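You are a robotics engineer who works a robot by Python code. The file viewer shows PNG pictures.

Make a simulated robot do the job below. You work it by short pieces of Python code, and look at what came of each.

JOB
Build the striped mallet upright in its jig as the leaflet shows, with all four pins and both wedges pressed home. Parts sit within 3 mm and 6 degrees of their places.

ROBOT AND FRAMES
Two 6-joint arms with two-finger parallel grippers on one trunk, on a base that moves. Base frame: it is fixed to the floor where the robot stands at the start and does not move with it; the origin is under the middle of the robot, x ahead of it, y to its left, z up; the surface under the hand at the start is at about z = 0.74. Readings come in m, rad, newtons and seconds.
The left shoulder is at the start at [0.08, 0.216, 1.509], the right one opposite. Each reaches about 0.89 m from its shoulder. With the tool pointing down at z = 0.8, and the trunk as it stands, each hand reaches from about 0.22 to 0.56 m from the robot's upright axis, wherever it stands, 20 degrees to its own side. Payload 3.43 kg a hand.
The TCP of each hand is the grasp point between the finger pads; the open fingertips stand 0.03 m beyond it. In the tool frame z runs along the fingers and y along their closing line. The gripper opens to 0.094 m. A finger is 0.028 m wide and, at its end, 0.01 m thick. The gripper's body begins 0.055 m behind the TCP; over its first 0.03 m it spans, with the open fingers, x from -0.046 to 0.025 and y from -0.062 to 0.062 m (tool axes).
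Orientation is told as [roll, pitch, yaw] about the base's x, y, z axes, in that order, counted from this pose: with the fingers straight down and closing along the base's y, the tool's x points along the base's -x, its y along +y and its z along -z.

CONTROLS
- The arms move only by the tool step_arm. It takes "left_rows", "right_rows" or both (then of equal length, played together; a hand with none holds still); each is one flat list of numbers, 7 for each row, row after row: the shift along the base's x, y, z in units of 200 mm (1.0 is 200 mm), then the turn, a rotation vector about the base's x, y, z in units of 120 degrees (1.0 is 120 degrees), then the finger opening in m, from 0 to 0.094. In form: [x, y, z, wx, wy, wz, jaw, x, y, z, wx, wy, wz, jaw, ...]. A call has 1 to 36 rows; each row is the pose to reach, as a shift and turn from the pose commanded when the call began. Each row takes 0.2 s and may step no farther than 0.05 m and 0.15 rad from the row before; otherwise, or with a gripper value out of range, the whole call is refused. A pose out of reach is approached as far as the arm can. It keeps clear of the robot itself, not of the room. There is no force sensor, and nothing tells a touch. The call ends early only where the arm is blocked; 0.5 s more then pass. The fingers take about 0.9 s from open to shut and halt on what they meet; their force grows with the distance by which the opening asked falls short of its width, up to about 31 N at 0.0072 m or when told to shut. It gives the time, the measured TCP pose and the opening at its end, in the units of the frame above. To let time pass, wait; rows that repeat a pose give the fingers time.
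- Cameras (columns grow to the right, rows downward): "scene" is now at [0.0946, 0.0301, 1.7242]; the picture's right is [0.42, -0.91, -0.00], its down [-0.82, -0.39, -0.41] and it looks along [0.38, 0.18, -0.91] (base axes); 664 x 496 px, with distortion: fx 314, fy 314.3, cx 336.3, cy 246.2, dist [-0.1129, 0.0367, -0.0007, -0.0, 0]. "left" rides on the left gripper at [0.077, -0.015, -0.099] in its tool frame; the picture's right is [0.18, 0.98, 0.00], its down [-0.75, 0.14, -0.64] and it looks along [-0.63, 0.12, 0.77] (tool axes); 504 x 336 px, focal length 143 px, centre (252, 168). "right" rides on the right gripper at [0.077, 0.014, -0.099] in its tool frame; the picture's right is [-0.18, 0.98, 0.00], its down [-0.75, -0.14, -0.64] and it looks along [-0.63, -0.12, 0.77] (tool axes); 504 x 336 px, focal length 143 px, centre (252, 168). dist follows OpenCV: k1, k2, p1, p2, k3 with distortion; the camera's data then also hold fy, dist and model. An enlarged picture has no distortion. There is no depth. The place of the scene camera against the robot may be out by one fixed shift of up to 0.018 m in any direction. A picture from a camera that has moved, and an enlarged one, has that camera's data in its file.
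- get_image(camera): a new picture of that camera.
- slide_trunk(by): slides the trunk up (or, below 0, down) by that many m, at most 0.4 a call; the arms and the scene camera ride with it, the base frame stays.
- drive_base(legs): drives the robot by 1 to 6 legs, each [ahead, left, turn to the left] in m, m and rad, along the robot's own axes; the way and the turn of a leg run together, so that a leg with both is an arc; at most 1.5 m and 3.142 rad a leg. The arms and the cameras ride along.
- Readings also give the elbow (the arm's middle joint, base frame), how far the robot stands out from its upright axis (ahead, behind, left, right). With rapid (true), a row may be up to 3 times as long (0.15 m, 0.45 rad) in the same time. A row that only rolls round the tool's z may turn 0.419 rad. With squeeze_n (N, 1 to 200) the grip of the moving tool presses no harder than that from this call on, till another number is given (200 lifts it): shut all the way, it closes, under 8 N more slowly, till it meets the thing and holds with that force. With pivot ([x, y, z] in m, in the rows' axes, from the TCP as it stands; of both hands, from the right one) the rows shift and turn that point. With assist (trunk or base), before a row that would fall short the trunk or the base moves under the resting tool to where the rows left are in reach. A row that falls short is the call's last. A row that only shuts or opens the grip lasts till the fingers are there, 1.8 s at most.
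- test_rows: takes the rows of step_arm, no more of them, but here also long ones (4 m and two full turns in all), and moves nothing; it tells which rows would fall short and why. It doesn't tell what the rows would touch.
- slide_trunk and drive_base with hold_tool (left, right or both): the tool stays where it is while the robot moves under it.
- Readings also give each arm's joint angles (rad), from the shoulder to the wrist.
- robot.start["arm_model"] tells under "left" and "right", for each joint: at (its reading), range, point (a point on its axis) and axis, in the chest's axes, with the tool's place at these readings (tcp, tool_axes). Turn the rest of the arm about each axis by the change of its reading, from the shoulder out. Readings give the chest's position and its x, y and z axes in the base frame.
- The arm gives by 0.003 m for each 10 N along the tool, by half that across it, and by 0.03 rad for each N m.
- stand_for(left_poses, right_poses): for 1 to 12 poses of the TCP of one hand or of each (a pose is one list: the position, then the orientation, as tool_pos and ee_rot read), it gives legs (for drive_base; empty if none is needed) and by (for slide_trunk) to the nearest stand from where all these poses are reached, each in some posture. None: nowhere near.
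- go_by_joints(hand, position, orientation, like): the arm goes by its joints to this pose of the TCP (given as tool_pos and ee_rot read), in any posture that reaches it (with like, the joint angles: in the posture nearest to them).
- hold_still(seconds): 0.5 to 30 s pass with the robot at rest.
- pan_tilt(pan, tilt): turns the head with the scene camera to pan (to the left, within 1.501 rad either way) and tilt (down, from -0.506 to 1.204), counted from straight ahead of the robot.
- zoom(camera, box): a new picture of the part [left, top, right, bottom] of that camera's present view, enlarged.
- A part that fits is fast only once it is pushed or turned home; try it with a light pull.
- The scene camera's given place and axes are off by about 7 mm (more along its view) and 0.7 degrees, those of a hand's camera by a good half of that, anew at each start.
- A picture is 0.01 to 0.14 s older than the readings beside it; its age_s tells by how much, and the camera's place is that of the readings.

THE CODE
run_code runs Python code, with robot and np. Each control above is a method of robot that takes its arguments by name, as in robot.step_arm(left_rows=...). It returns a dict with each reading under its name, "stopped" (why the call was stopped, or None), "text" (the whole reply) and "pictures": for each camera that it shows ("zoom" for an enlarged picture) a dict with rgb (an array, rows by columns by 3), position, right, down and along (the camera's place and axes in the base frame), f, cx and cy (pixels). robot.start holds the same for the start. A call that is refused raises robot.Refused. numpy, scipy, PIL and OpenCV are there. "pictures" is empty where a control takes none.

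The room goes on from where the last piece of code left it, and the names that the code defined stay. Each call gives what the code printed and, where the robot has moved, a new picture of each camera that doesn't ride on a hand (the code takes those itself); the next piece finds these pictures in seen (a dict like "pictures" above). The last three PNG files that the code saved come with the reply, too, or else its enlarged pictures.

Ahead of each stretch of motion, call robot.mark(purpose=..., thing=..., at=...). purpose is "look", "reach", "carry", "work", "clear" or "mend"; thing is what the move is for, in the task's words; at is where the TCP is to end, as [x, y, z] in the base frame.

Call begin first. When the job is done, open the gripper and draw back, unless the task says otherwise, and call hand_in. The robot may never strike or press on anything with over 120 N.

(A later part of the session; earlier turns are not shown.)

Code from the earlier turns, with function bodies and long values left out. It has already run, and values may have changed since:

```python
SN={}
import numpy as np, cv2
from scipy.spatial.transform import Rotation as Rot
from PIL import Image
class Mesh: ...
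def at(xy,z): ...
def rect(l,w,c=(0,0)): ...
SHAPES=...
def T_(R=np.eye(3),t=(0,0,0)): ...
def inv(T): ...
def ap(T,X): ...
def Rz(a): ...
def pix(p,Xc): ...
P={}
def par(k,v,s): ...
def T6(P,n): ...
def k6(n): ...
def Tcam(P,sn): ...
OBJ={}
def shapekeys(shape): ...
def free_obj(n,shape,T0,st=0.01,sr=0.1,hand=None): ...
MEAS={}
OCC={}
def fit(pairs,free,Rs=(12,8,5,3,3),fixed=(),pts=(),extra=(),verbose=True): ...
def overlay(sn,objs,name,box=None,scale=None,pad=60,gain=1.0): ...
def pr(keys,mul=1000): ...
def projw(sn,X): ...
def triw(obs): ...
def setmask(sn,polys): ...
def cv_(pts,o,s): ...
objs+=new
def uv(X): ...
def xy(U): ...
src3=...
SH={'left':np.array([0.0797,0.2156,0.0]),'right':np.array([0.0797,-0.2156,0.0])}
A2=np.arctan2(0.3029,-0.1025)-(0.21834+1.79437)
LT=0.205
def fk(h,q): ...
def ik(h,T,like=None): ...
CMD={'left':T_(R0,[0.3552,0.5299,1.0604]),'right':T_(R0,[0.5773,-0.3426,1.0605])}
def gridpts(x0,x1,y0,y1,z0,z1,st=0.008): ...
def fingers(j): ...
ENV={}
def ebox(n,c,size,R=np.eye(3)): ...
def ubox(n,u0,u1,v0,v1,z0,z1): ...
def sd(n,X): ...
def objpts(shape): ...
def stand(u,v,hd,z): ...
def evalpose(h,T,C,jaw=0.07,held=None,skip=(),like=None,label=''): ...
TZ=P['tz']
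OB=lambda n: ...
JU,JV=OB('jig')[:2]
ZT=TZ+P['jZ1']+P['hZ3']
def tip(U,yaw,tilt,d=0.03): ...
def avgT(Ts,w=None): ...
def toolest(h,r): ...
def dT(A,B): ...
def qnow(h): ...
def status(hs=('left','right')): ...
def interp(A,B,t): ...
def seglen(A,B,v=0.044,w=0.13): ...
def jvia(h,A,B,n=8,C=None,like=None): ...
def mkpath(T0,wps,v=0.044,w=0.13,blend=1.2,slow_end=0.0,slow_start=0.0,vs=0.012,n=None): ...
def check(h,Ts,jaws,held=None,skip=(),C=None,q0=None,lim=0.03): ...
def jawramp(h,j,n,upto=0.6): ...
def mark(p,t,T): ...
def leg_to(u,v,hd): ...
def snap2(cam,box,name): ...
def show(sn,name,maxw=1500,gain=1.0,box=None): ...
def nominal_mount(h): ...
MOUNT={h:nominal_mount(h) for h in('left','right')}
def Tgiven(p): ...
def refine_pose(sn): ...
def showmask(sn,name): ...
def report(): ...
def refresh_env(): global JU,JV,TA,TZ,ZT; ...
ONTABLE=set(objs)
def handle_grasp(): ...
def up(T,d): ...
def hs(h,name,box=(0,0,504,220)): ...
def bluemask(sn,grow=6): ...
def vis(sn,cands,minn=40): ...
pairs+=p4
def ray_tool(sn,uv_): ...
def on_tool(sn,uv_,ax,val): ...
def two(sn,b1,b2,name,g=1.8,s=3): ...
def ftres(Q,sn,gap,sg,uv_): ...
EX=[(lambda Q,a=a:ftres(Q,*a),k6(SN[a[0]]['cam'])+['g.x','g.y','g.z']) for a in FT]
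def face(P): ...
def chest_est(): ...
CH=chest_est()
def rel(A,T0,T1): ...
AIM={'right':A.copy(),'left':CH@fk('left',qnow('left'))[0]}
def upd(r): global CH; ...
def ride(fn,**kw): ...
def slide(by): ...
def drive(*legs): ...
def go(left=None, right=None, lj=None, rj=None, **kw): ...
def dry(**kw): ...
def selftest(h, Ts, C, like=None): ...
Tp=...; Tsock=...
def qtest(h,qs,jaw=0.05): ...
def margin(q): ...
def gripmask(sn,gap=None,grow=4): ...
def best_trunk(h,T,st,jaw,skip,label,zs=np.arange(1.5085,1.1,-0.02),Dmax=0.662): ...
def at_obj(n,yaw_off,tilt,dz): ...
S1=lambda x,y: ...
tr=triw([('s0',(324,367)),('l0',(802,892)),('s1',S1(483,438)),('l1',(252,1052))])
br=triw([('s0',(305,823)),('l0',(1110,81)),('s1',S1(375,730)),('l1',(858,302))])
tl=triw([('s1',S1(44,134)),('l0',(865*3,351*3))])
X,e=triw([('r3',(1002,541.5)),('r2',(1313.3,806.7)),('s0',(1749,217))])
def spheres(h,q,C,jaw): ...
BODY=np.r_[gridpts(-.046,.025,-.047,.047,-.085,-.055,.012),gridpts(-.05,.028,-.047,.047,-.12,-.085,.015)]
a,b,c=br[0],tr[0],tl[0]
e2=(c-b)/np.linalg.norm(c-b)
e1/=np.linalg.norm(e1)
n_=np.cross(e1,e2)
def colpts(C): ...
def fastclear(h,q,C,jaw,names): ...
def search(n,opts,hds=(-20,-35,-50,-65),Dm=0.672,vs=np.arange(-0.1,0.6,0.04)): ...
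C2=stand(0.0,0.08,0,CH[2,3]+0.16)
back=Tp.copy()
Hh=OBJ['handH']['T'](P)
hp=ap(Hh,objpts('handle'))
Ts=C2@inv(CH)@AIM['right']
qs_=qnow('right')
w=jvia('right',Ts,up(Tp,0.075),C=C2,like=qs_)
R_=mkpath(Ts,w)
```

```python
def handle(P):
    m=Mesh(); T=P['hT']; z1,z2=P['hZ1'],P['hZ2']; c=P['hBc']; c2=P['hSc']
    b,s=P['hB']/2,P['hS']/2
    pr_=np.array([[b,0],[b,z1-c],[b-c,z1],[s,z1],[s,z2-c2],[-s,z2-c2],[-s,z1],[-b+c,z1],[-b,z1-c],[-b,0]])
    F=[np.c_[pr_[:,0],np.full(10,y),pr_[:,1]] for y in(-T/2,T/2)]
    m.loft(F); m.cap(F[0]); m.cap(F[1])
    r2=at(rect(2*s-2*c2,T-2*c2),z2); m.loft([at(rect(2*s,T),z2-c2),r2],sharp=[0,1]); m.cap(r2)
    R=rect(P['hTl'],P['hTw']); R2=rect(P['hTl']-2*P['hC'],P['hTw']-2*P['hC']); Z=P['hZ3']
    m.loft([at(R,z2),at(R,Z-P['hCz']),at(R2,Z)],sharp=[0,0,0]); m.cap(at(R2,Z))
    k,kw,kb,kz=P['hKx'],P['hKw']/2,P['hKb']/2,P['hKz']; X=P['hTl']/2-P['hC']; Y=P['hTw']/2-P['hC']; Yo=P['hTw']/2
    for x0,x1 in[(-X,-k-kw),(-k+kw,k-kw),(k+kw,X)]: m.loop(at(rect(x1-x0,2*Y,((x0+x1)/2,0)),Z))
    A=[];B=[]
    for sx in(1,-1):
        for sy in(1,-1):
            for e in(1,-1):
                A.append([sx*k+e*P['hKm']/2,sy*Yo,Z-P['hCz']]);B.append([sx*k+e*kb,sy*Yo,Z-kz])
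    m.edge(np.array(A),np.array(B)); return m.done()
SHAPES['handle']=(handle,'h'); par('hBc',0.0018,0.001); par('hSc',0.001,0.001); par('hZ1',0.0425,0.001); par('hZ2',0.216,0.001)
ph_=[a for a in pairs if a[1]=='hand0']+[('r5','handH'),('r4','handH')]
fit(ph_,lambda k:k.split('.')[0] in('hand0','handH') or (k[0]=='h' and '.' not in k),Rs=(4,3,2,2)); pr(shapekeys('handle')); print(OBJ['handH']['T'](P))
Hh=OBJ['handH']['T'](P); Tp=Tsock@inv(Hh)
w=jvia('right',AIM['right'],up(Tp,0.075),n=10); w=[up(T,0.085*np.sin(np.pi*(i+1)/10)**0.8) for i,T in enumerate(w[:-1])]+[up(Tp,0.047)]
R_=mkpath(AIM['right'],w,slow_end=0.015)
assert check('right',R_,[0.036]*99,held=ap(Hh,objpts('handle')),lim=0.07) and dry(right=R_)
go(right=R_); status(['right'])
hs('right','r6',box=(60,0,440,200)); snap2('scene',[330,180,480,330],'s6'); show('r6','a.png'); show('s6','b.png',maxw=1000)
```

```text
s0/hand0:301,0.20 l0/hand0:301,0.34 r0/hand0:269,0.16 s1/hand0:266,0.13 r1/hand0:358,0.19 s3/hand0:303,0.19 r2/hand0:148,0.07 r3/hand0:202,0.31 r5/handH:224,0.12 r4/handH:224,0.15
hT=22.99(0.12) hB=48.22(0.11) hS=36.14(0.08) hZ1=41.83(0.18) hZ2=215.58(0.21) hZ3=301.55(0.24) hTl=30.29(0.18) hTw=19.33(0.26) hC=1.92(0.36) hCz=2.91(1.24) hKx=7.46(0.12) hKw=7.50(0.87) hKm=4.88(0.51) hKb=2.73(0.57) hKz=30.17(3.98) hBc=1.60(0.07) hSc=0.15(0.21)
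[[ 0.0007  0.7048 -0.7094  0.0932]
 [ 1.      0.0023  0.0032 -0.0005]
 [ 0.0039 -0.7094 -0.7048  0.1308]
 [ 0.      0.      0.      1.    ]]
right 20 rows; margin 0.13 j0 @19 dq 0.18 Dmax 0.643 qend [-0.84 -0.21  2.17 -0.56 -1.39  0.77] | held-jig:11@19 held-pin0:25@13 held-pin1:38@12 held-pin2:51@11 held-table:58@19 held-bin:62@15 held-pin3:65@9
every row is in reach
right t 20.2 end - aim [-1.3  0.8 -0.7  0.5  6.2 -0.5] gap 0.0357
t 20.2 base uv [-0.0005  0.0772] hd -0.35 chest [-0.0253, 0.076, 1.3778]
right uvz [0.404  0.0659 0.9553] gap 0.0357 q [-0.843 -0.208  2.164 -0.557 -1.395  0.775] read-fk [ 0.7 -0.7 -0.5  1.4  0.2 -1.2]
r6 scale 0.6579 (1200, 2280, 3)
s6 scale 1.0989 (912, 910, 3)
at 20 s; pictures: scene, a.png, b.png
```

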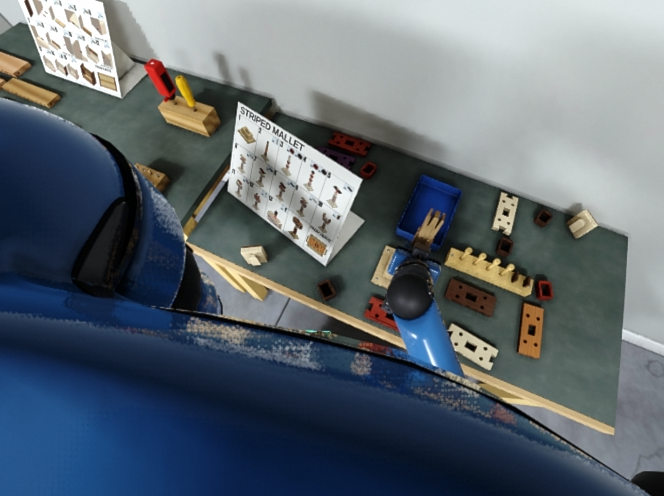

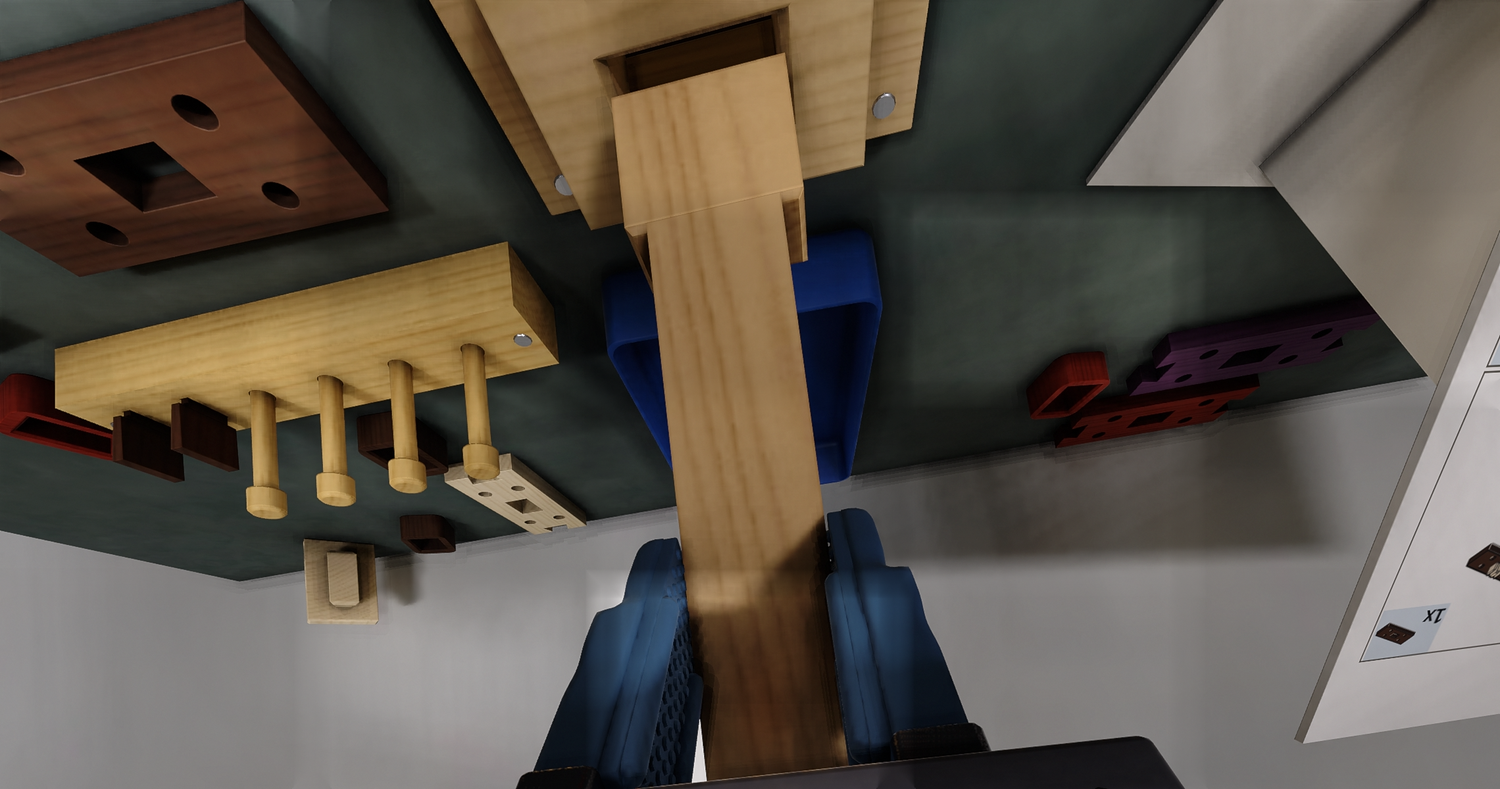

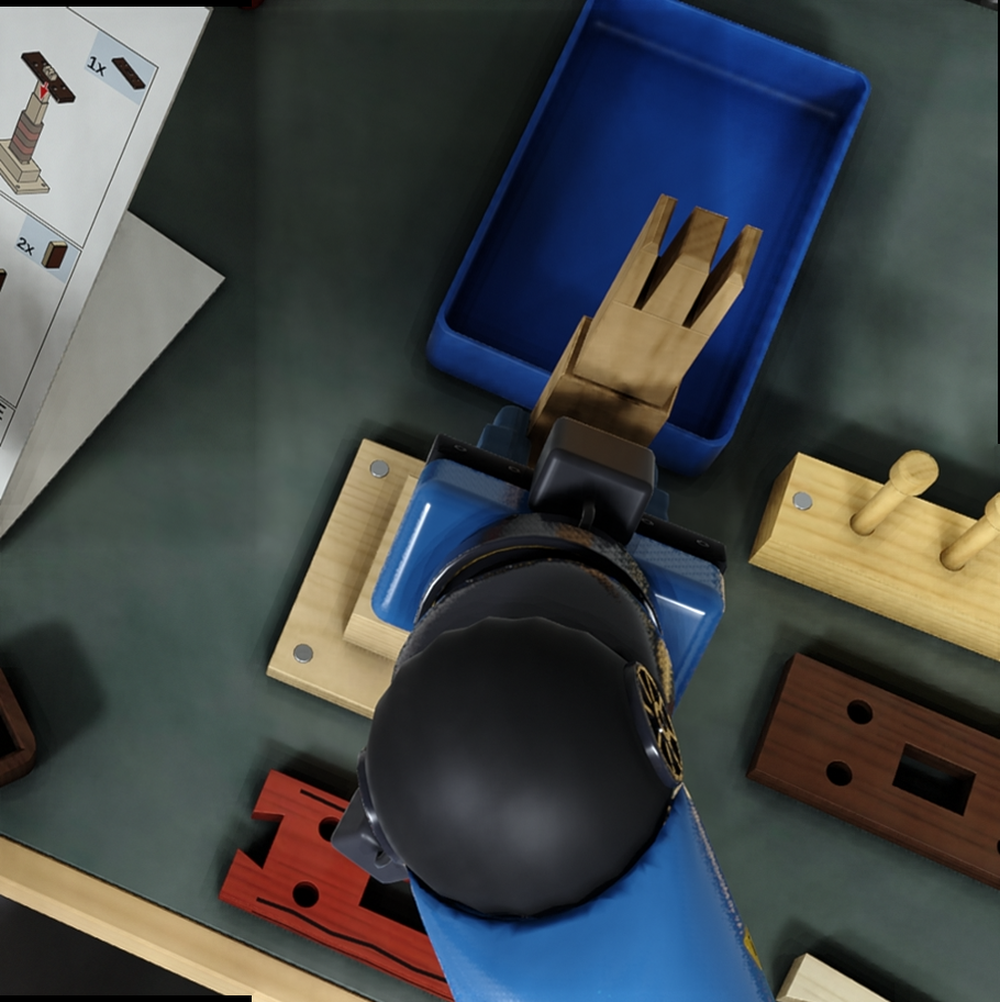

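```python
static=lambda:[o for o in objs if o in ONTABLE]
def toolw(sn): return Tcam(P,sn)@inv(MOUNT[SN[sn]['cam']]@T6(P,SN[sn]['cam']))
def relerr(Tt,To):
    E=inv(Tt)@To; return (E[:3,3]*1000).round(2),np.degrees(Rot.from_matrix(E[:3,:3]).as_rotvec()).round(2)
free_obj('h6','handle',SN['r6']['tool']['right']@Hh,0.003,0.03)
bluemask('s6'); setmask('s6',[cv_([(480,400),(560,415),(660,440),(730,540),(690,780),(790,1000),(400,1000),(330,840),(380,640),(430,430)],(0,0),1.0989)])
SN['s6']['mask'][150:380,500:720]=0
setmask('r6',[cv_([(1215,0),(1085,187),(1275,187),(1425,385),(1290,745),(1500,789),(1500,0)],(0,0),0.6579)])
OCC['r6']=['h6'];OCC['s6']=['h6']
pa=vis('r6',static())+vis('s6',static())
fit(pa,lambda k:k.split('.')[0] in('r6','s6'),Rs=(16,10,6),verbose=False)
fit(pa,lambda k:not(k[0] in'hf' and '.' not in k),Rs=(5,3,3),fixed=[a for a in pairs],extra=EX); pairs+=pa; report(); pr(k6('r6'));pr(k6('s6'))
free_obj('h6','handle',toolw('r6')@Hh,0.003,0.03)
fit([('r6','h6'),('s6','h6')],lambda k:k.startswith('h6'),Rs=(10,6,4,3))
Tsock=OBJ['jig']['T'](P)@T_(np.eye(3),[0,0,P['jZ1']]); 
if (Tsock[:3,0]@OBJ['h6']['T'](P)[:3,0])<0: Tsock=Tsock@T_(Rz(np.pi))
print(relerr(Tsock,OBJ['h6']['T'](P)),relerr(Tsock,toolw('r6')@Hh)); pr(shapekeys('jig'))
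overlay('r6',['jig','h6'],'a.png',box=(700,0,1500,500));overlay('s6',['h6'],'b.png');
```

```text
r6/pDark:401,0.22 r6/pW2:203,0.19 r6/pRed:230,0.10 r6/pPur:302,0.12 r6/jig:335,0.17 r6/rack:231,0.17 r6/D2:86,0.20 r6/D3:87,0.22 r6/R1:130,0.15 r6/R2:121,0.18 r6/F1:180,0.31 r6/pin0:118,0.40 r6/pin1:118,0.35 r6/pin2:116,0.43 r6/pin3:115,0.39 r6/wed0:68,0.42 r6/wed1:60,0.25 s6/pDark:201,0.15 s6/pCr:128,0.16 s6/jig:121,0.13 s6/rack:98,0.20 s6/pin0:89,0.33
scene.tx=-9.15(0.63) scene.ty=-4.27(0.64) scene.tz=-10.88(0.64) scene.rx=-17.05(0.55) scene.ry=-1.76(0.55) scene.rz=13.47(0.51)
left.tx=3.29(0.15) left.ty=1.41(0.26) left.tz=1.42(0.50) left.rx=-2.15(0.77) left.ry=2.41(0.76) left.rz=-0.00(0.71)
right.tx=-0.38(0.11) right.ty=0.06(0.25) right.tz=2.61(0.47) right.rx=-4.30(0.59) right.ry=-2.19(0.55) right.rz=-12.29(0.53)
tz=739.65(0.49)
r6.tx=-0.59(0.26) r6.ty=0.54(0.34) r6.tz=-0.56(0.34) r6.rx=-0.39(0.59) r6.ry=0.80(0.58) r6.rz=1.00(0.51)
s6.tx=1.06(0.70) s6.ty=-2.11(0.72) s6.tz=1.16(0.54) s6.rx=0.31(0.64) s6.ry=0.05(0.63) s6.rz=-0.11(0.44)
r6/h6:225,0.26 s6/h6:194,0.60
(array([ 0.73,  3.22, 47.71]), array([-0.17, -0.33,  0.16])) (array([ 0.69,  2.54, 46.71]), array([ 0.27, -0.21,  0.03]))
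jL=149.85(0.00) jW=119.92(0.00) jZ1=11.32(0.00) jZ2=47.04(0.00) jBl=99.86(0.00) jBw=69.12(0.00) jSl=48.37(0.00) jSw=24.76(0.00) jC=3.15(0.00) jCz=3.11(0.00)
r6 box [700, 0, 1500, 500] scale 1.750
s6 box [441, 115, 753, 438] scale 3.000
at 20 s; pictures: a.png, b.png
```

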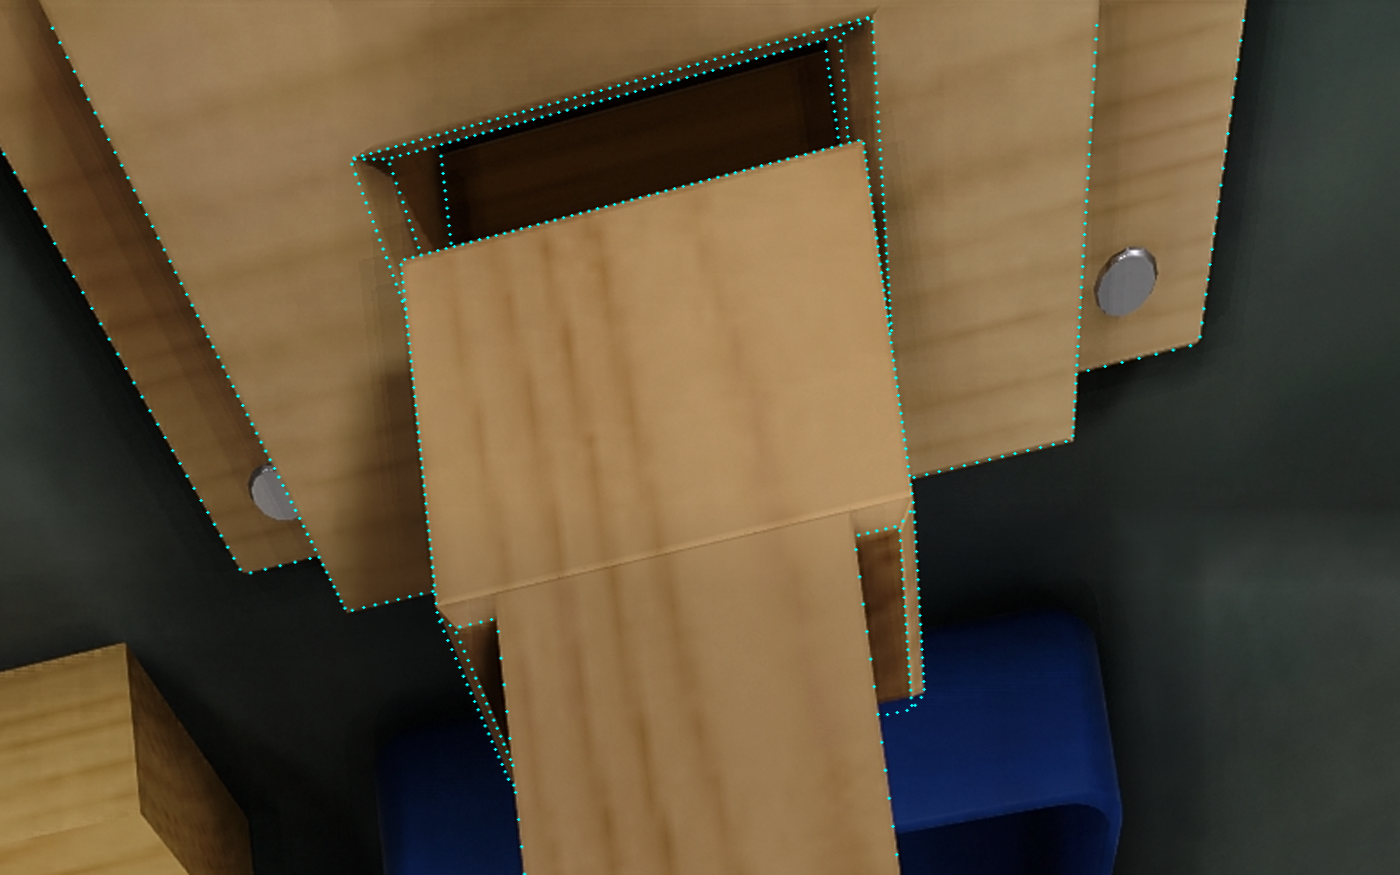

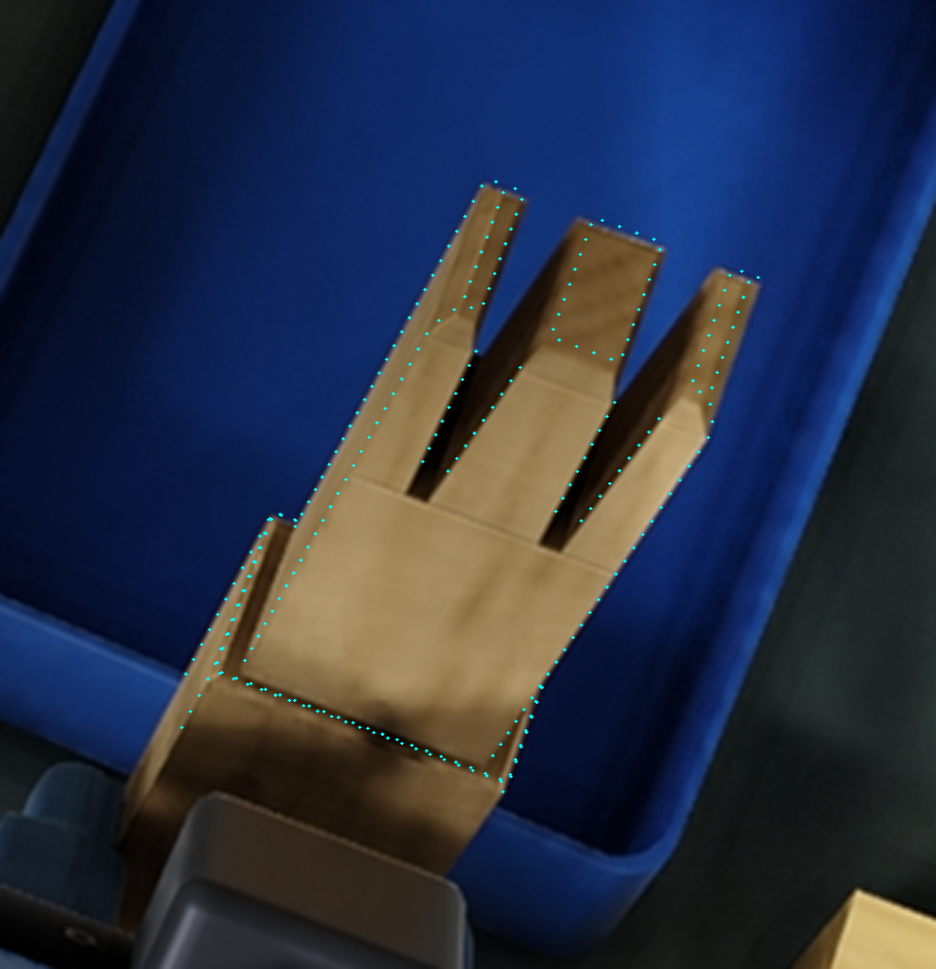

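```python
def handle(P):
    m=Mesh(); T=P['hT']; z1,z2=P['hZ1'],P['hZ2']; c=P['hBc']; c2=P['hSc']; Z=P['hZ3']
    B=rect(P['hB'],P['hTb']); rs=[at(B,0),at(B,z1-c),at(rect(P['hB']-2*c,P['hTb']-2*c),z1)]; m.loft(rs); m.cap(rs[0]); m.cap(rs[-1])
    S=rect(P['hS'],T); rs=[at(S,z1-c),at(S,z2)]; m.loft(rs,sharp=[0,1]); m.cap(rs[-1])
    R=rect(P['hTl'],P['hTw']); zk=Z-P['hKz']; rs=[at(R,z2),at(R,zk)]; m.loft(rs,sharp=[0,0]); m.cap(rs[-1])
    k=P['hKx']; X=P['hTl']/2; W=P['hTw']; C=P['hC']
    for sg in(-1,0,1):
        rs=[]
        for z,kw,ins in[(zk,P['hKb'],0),(Z-P['hCz'],P['hKm'],0),(Z,P['hKw'],C)]:
            x0,x1=(-k+kw/2,k-kw/2) if sg==0 else sorted([sg*(k+kw/2),sg*(X-ins)])
            rs.append(at(rect(x1-x0,W-2*ins,((x0+x1)/2,0)),z))
        m.loft(rs,sharp=[0,0,1]); m.cap(rs[-1])
    return m.done()
SHAPES['handle']=(handle,'h')
for k,v in dict(hTb=23.6,hKx=7.3,hKw=6.6,hKm=5,hKb=2.4,hC=1.3,hCz=3,hKz=32,hTw=19.6).items(): par(k,v/1000,0.001)
ph_=[a for a in pairs if a[1]=='hand0']+[('r5','handH'),('r4','handH'),('r6','h6'),('s6','h6')]
fit(ph_,lambda k:k.split('.')[0] in('hand0','handH','h6') or (k[0]=='h' and '.' not in k),Rs=(5,4,3,2,2)); pr(shapekeys('handle'))
print(relerr(Tsock,OBJ['h6']['T'](P)),relerr(Tsock,toolw('r6')@OBJ['handH']['T'](P)))
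overlay('r6',['jig','h6'],'a.png',box=(700,0,1500,500));overlay('s6',['h6'],'b.png');
```

```text
s0/hand0:304,0.24 l0/hand0:305,0.30 r0/hand0:271,0.21 s1/hand0:261,0.21 r1/hand0:366,0.15 s3/hand0:322,0.25 r2/hand0:153,0.10 r3/hand0:225,0.41 r5/handH:257,0.15 r4/handH:214,0.13 r6/h6:267,0.26 s6/h6:187,0.31
hT=23.08(0.14) hB=48.27(0.10) hS=36.16(0.07) hZ1=40.86(0.13) hZ2=215.05(0.23) hZ3=300.97(0.23) hTl=30.17(0.14) hTw=19.55(0.23) hC=1.85(0.18) hCz=2.91(0.66) hKx=7.48(0.07) hKw=6.22(0.32) hKm=5.09(0.30) hKb=2.65(0.32) hKz=32.02(1.00) hBc=1.56(0.05) hSc=1.00(1.00) hTb=23.69(0.20)
(array([ 0.7 ,  2.72, 47.5 ]), array([-0.35, -0.32,  0.14])) (array([ 0.72,  2.87, 47.56]), array([ 0.33, -0.23,  0.08]))
r6 box [700, 0, 1500, 500] scale 1.750
s6 box [440, 117, 752, 439] scale 3.000
at 20 s; pictures: a.png, b.png
```

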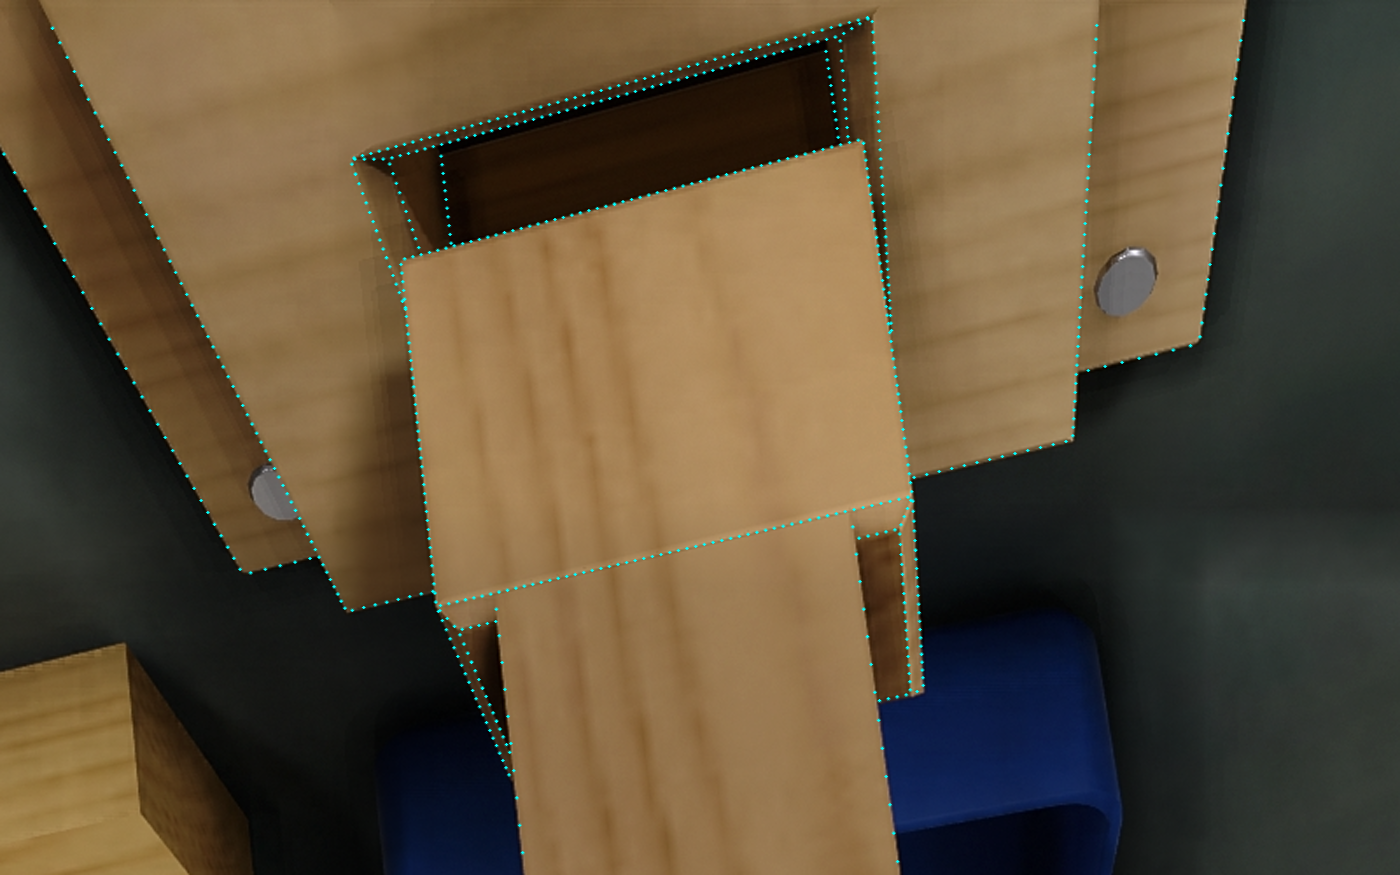

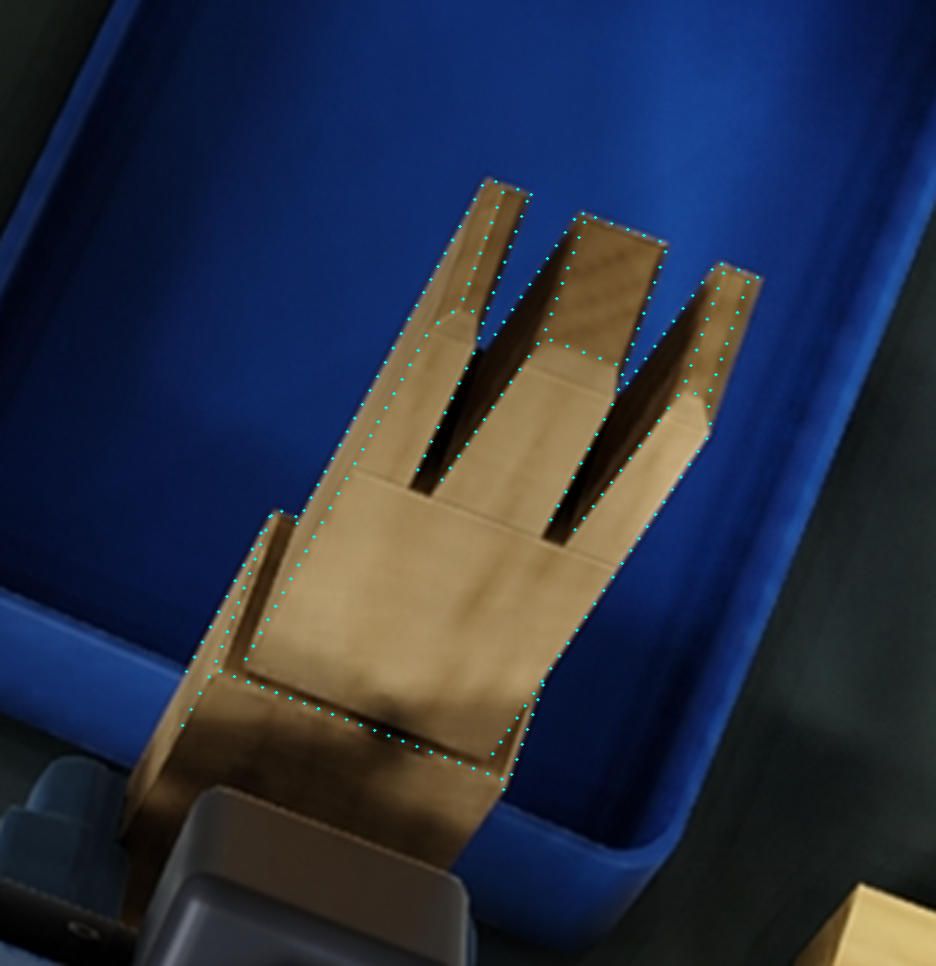

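```python
def aim_for(h,Tobj_now,Tobj_goal,A=None):
    # the aim that takes the held thing from where it is seen to its goal
    A=AIM[h] if A is None else A; Tt=CMD[h]; Tn=Tobj_goal@inv(Tobj_now)@Tt
    return rel(A,Tt,Tn)
def line(A,B,step=0.008,n=None):
    n=n or max(1,int(np.ceil(max(np.linalg.norm(A[:3,3]-B[:3,3])/step,seglen(A,B)*1.2)))); return [interp(A,B,(i+1)/n) for i in range(n)]
Hn=OBJ['h6']['T'](P)
A1=aim_for('right',Hn,up(Tsock,0.041)); A2_=aim_for('right',Hn,up(Tsock,-0.0005))
R_=line(AIM['right'],A1,n=2)+line(A1,up(A2_,0.029),0.004)+line(up(A2_,0.029),A2_,0.007)
def fixA():
    global A1,A2
    A1=np.arctan2(0.1146,0.3456)-0.21834; A2=np.arctan2(0.3029,-0.1025)-(0.21834+1.79437)
fixA()
assert check('right',R_,[0.036]*99) 
go(right=R_); status(['right'])
hs('right','r7',box=(60,0,440,200)); snap2('scene',[330,180,480,330],'s7'); show('r7','a.png',box=(600,0,1700,700))
```

```text
right 11 rows; margin 0.14 j0 @0 dq 0.02 Dmax 0.424 qend [-0.83 -0.22  2.03 -0.58 -1.26  0.85] | 
right t 22.7 end - aim [-0.   0.9  0.9  4.5  1.7  2.6] gap 0.0357
t 22.7 base uv [-0.0006  0.0772] hd -0.35 chest [-0.0259, 0.0757, 1.3779]
right uvz [0.4089 0.0659 0.909 ] gap 0.0357 q [-0.831 -0.222  2.028 -0.572 -1.264  0.846] read-fk [ 1.1 -1.4 -0.5  0.4  1.   0.5]
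r7 scale 1.3636 (700, 1100, 3)
at 23 s; pictures: scene, a.png
```

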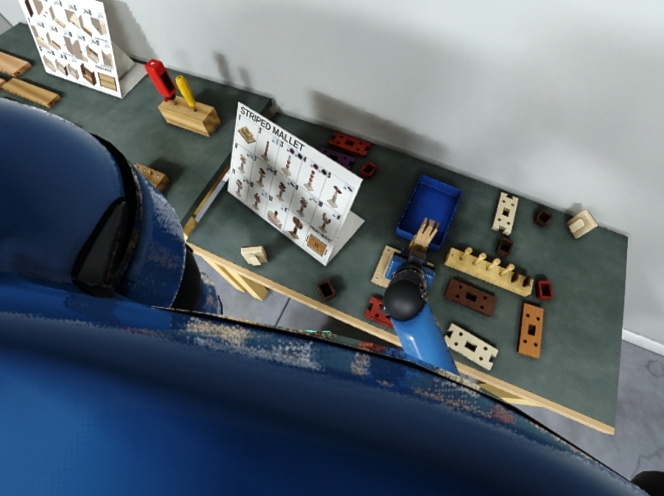

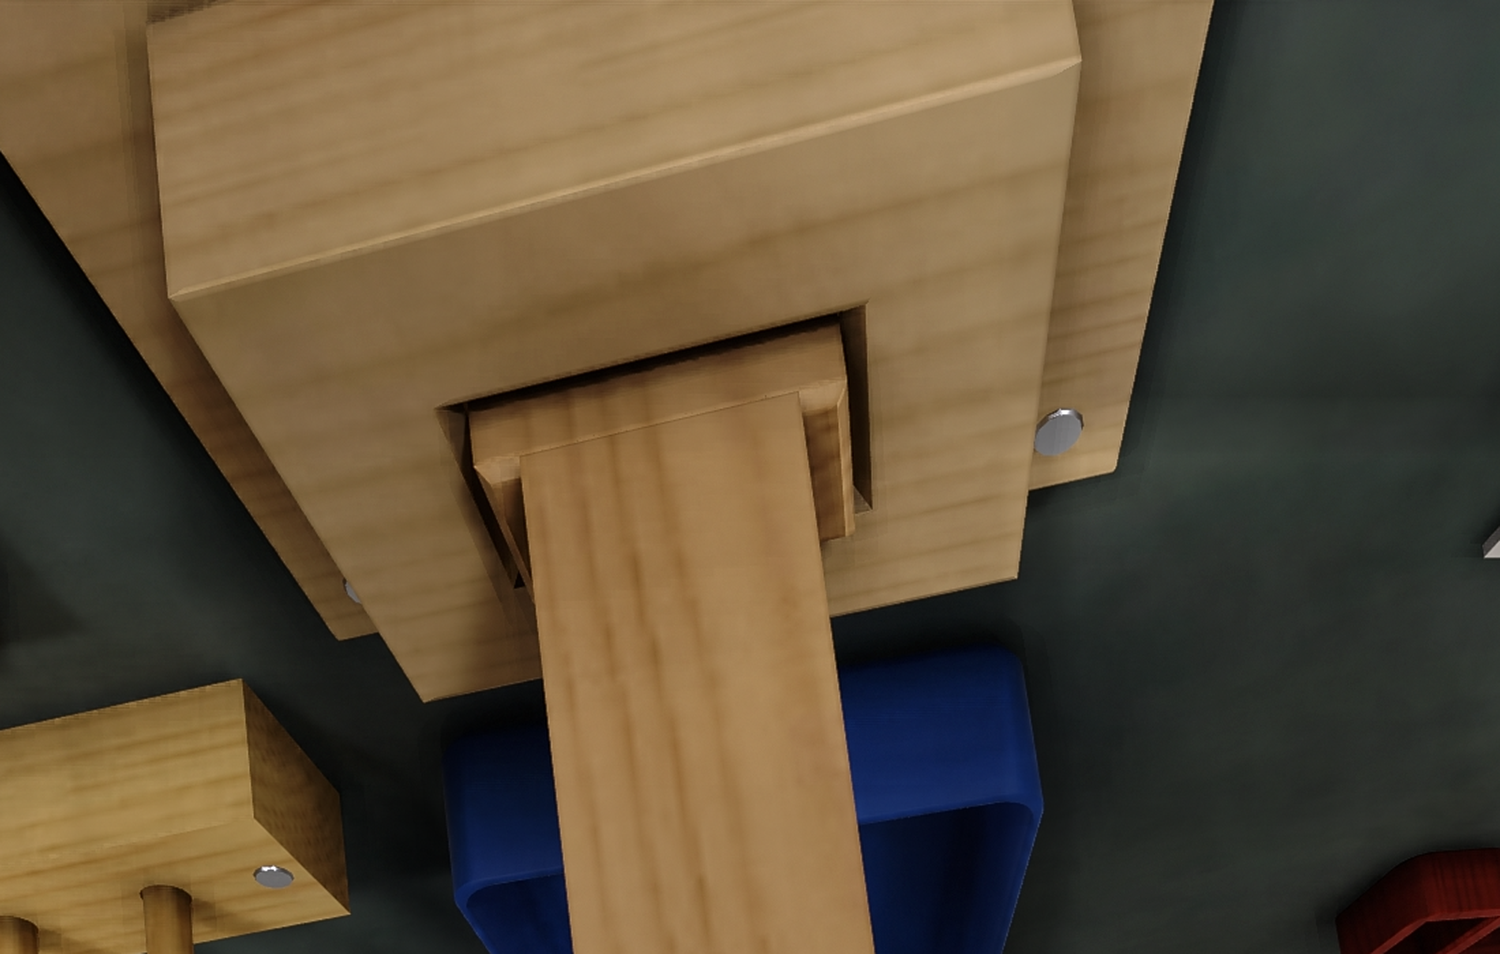

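```python
exec(src3.replace('A1','KA1').replace('A2','KA2').replace('L1','KL1').replace('L2','KL2').replace('def margin','def margin_old'))
def locate(sns,extra_occ=(),Rs=(14,8,5,3),skip=(),verbose=False):
    pa=[]
    for sn in sns: OCC[sn]=list(extra_occ); pa+=vis(sn,[o for o in static() if o not in skip],30)
    fit(pa,lambda k:k.split('.')[0] in sns,Rs=Rs,verbose=verbose)
    for sn in sns: print(sn,'jit',np.array([P[k] for k in k6(sn)])*1000,'n',sum(len(MEAS[a][0]) for a in pa if a[0]==sn and a in MEAS))
    return pa
def armmask(sn,hands=('left','right'),parts=('upper','elbow','fore','wrist','cam','body','fing'),grow=3):
    p=SN[sn]; Tc=inv(Tcam(P,sn)); m=p.get('mask',np.zeros(p['rgb'].shape[:2],np.uint8)); a=np.linspace(0,2*np.pi,16,endpoint=False)[:,None]
    for h in hands:
        r=p['read']; sp,T=spheres(h,np.array(r[h+'_joint angles']),p['chest'],r[h+'_finger_gap'])
        for k in parts:
            X,rad=sp[k]; X=ap(Tc,X)
            if rad==0:
                for Y in([X] if k=='body' else np.split(X,2)):
                    if Y[:,2].min()>0.02: cv2.fillConvexPoly(m,cv2.convexHull(np.clip(pix(p,Y),-2e4,2e4).astype(np.int32)),1)
                continue
            for xc in X:
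                d=xc/np.linalg.norm(xc); e1=np.cross(d,[0,1,0]);e1/=np.linalg.norm(e1);e2=np.cross(d,e1); c=xc+(rad+0.002)*(np.cos(a)*e1+np.sin(a)*e2)
                if c[:,2].min()>0.02: cv2.fillConvexPoly(m,cv2.convexHull(np.clip(pix(p,c),-2e4,2e4).astype(np.int32)),1)
    p['mask']=cv2.dilate(m,np.ones((2*grow+1,2*grow+1),np.uint8))
armmask('s7'); free_obj('h7','handle',Tsock,0.003,0.03)
pa=locate(['r7','s7'],['h7'])
fit([('r7','h7'),('s7','h7')],lambda k:k.startswith('h7'),Rs=(10,6,4,3)); print(relerr(Tsock,OBJ['h7']['T'](P)))
Tt=toolw('r7'); im=overlay('s7',['h7'],None,box=(350,150,800,700),scale=2.4)
for X in[[x,y,z] for x in(-.046,) for y in(-.015,.015) for z in(-.055,-.07,-.085,-.1)]+[[-.025,y,-.055] for y in(-.046,.046)]:
    u=(projw('s7',ap(Tt,X))-[350,150])*2.4; cv2.circle(im,(int(u[0]),int(u[1])),4,(255,0,0),-1)
Image.fromarray(im).save('a.png')
ubox('upright',JU-.012,JU+.012,JV-.018,JV+.018,TZ,ZT)
BODY=np.r_[gridpts(-.025,.025,-.047,.047,-.085,-.055,.012),gridpts(-.028,.028,-.047,.047,-.12,-.085,.015),gridpts(-.046,-.025,-.016,.016,-.11,-.055,.008)]
st=(0.0,0.077,-0.35)
for n,yo,t in[('D2',90,42),('R1',90,42),('R1',0,45),('D3',0,45),('D1',90,42)]: best_trunk('right',at_obj(n,yo,t,0.0125),st,0.06 if yo else 0.048,[n],n)
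for yaw,t in[(0,42),(90,45)]:
    for z in(ZT+0.025,0.81): evalpose('right',tip([JU,JV,z],yaw,t),stand(*st,1.5085),0.05)
```

```text
r7 jit [-0.5368  0.6777 -0.4455 -1.2022 -0.1667  1.2587] n 2931
s7 jit [ 0.9877 -2.1195  1.0404  0.267   0.0296 -0.1768] n 656
r7/h7:204,0.29 s7/h7:175,0.32
(array([0.29, 0.19, 1.13]), array([ 0.29, -0.13,  0.07]))
s7 box [350, 150, 800, 700] scale 2.400
  D2 z=1.23 q [ 0.36  0.75  0.74  0.7  -1.72 -1.86] D 0.661 margin 0.29(j5) fing-table:3 fing-pW2:13 cam-R1:26 fing-rack:30
  R1 z=1.15 q [ 0.58  0.88  0.74  0.52 -2.17 -2.3 ] D 0.661 margin -0.16(j5) fing-table:3 fing-pOr:17 fing-rack:31 cam-table:34
  R1 z=1.43 q [ 0.67  0.25  0.88  0.9  -0.86 -1.51] D 0.647 margin 0.52(j2) fing-table:3 fing-rack:9 cam-pOr:15 fing-pOr:18
  D3 z=1.25 q [ 0.17  0.66  0.82 -0.21 -0.71  0.29] D 0.654 margin 0.78(j3) fing-table:3 cam-D2:7 cam-table:26 cam-pW2:31
  D1 z=1.41 q [-0.7   0.35  0.84  0.74 -1.39 -1.95] D 0.651 margin 0.27(j0) cam-jig:-13 fing-table:3 fore-upright:11 wrist-upright:19
 q [-0.81 -0.15  2.18 -0.51 -1.48  0.71] D 0.382 margin 0.16(j0) fing-upright:17
 q [-0.81 -0.08  1.25 -0.77 -0.77  1.27] D 0.596 margin 0.16(j0) fing-upright:7 body-upright:11 fing-jig:14
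 q [-0.11  0.04  1.95  0.8  -1.79 -1.2 ] D 0.444 margin 0.22(j5) fing-upright:20
 q [-0.11  0.15  0.94  0.87 -1.17 -1.86] D 0.640 margin 0.84(j5) body-upright:10 fing-upright:13 fing-jig:14
at 23 s; pictures: a.png
```

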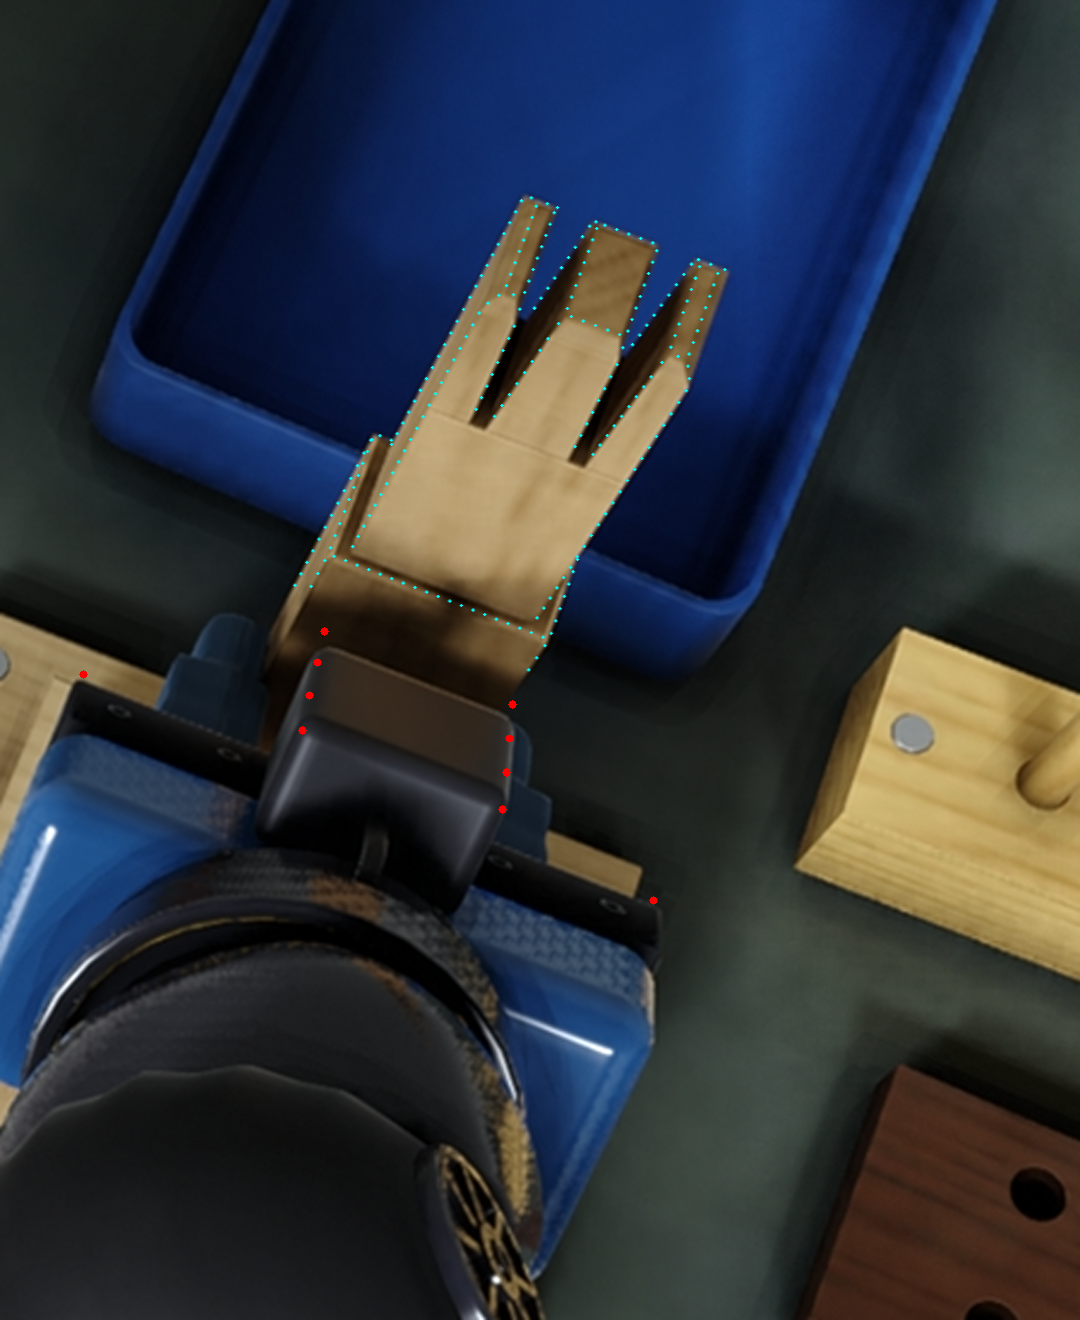

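```python
BODY=np.r_[gridpts(-.025,.025,-.047,.047,-.085,-.055,.012),gridpts(-.028,.028,-.047,.047,-.12,-.085,.015),gridpts(-.046,-.025,-.016,.016,-.11,-.060,.008)]
def sh(T,du=0,dv=0,dz=0): T=T.copy(); T[:3,3]+=xy([du,dv,dz]); return T
def ring_grasp(n,yo,tilt=40):
    o=OB(n); yaw=(o[2]+yo+180)%360-180; off=0.004 if yo%180==0 else 0.0
    return tip([o[0]-off*np.cos(np.radians(yaw)),o[1]-off*np.sin(np.radians(yaw)),TZ+0.0035+0.014*np.sin(np.radians(abs(tilt)))],yaw,tilt)
Tg=ring_grasp('D2',90); dz=-0.14
evalpose('right',Tg,up(CH,dz),0.064,skip=['D2'])
A=AIM['right']; b1=sh(A,-0.042,-0.004,0.02); b2=sh(A,-0.065,-0.09,0.06)
Tpre=up(Tg,0.06-dz)
w=[b1,b2]+jvia('right',b2,Tpre,n=6)
R_=[A]+mkpath(A,w,blend=0.8); J=[0.064]*len(R_)
check('right',R_,J,lim=0.05); dry(right=R_)
evalpose('left',up(AIM['left'],dz),up(CH,dz),0.094)
for z in(1.40,1.45,1.5085):
    for yaw in(0,90): evalpose('right',tip([JU,JV,ZT+0.03],yaw,40),up(CH,z-CH[2,3]),0.05)
```

```text
q [ 0.36  0.75  0.73  0.66 -1.7  -1.87] D 0.661 margin 0.31(j5) fing-table:3 fing-pW2:11 fing-rack:28 cam-R1:30
right 21 rows; margin 0.06 j0 @2 dq 0.20 Dmax 0.636 qend [ 0.36  0.72  0.97  0.69 -1.86 -1.73] | fing-pin0:-1@12 fing-upright:12@8 body-upright:15@9 fing-pin1:22@12 wrist-upright:32@9 fing-jig:39@11 fore-upright:47@9
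every row is in reach
 q [ 1.5   0.22  1.74  0.   -1.96 -0.85] D 0.495 margin 0.05(j5) 
 q [-0.79  0.05  2.41 -0.5  -1.88  0.49] D 0.316 margin 0.13(j5) fing-upright:22
 q [-0.14  0.22  2.18  0.83 -2.1  -0.89] D 0.382 margin -0.09(j5) fing-upright:25
 q [-0.79 -0.05  2.32 -0.48 -1.71  0.58] D 0.341 margin 0.18(j0) fing-upright:22
 q [-0.14  0.13  2.1   0.77 -1.98 -1.02] D 0.403 margin 0.02(j5) fing-upright:25
 q [-0.79 -0.14  2.2  -0.47 -1.53  0.67] D 0.376 margin 0.18(j0) fing-upright:22
 q [-0.14  0.06  1.99  0.72 -1.85 -1.15] D 0.433 margin 0.16(j5) fing-upright:25
at 23 s; pictures: scene
```

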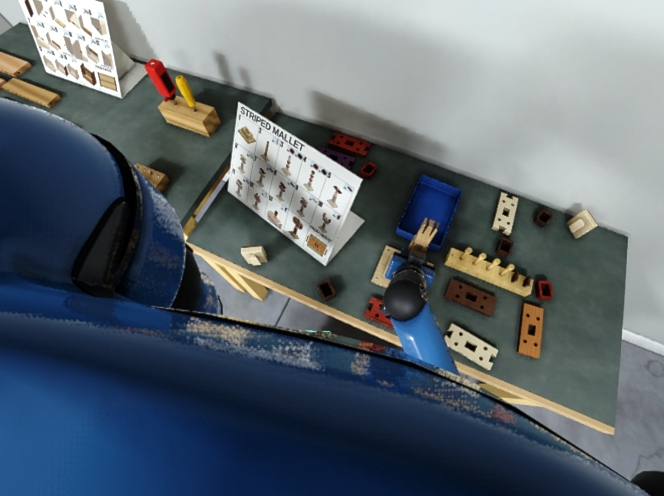

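```python
b1=sh(A,-0.045,-0.004,0.02); b2=sh(A,-0.06,-0.11,0.06); b3=tip([0.50,-0.16,0.97],45,40)
R_=[A]+mkpath(A,[b1,b2,b3,Tpre],blend=1.0); J=[0.064]*len(R_)
assert check('right',R_,J,lim=0.05) and dry(right=R_)
```

```text
right 18 rows; margin 0.07 j0 @2 dq 0.41 Dmax 0.636 qend [ 0.36  0.72  0.97  0.69 -1.86 -1.73] | fing-upright:13@1 body-upright:21@0
every row is in reach
at 23 s; pictures: scene
```

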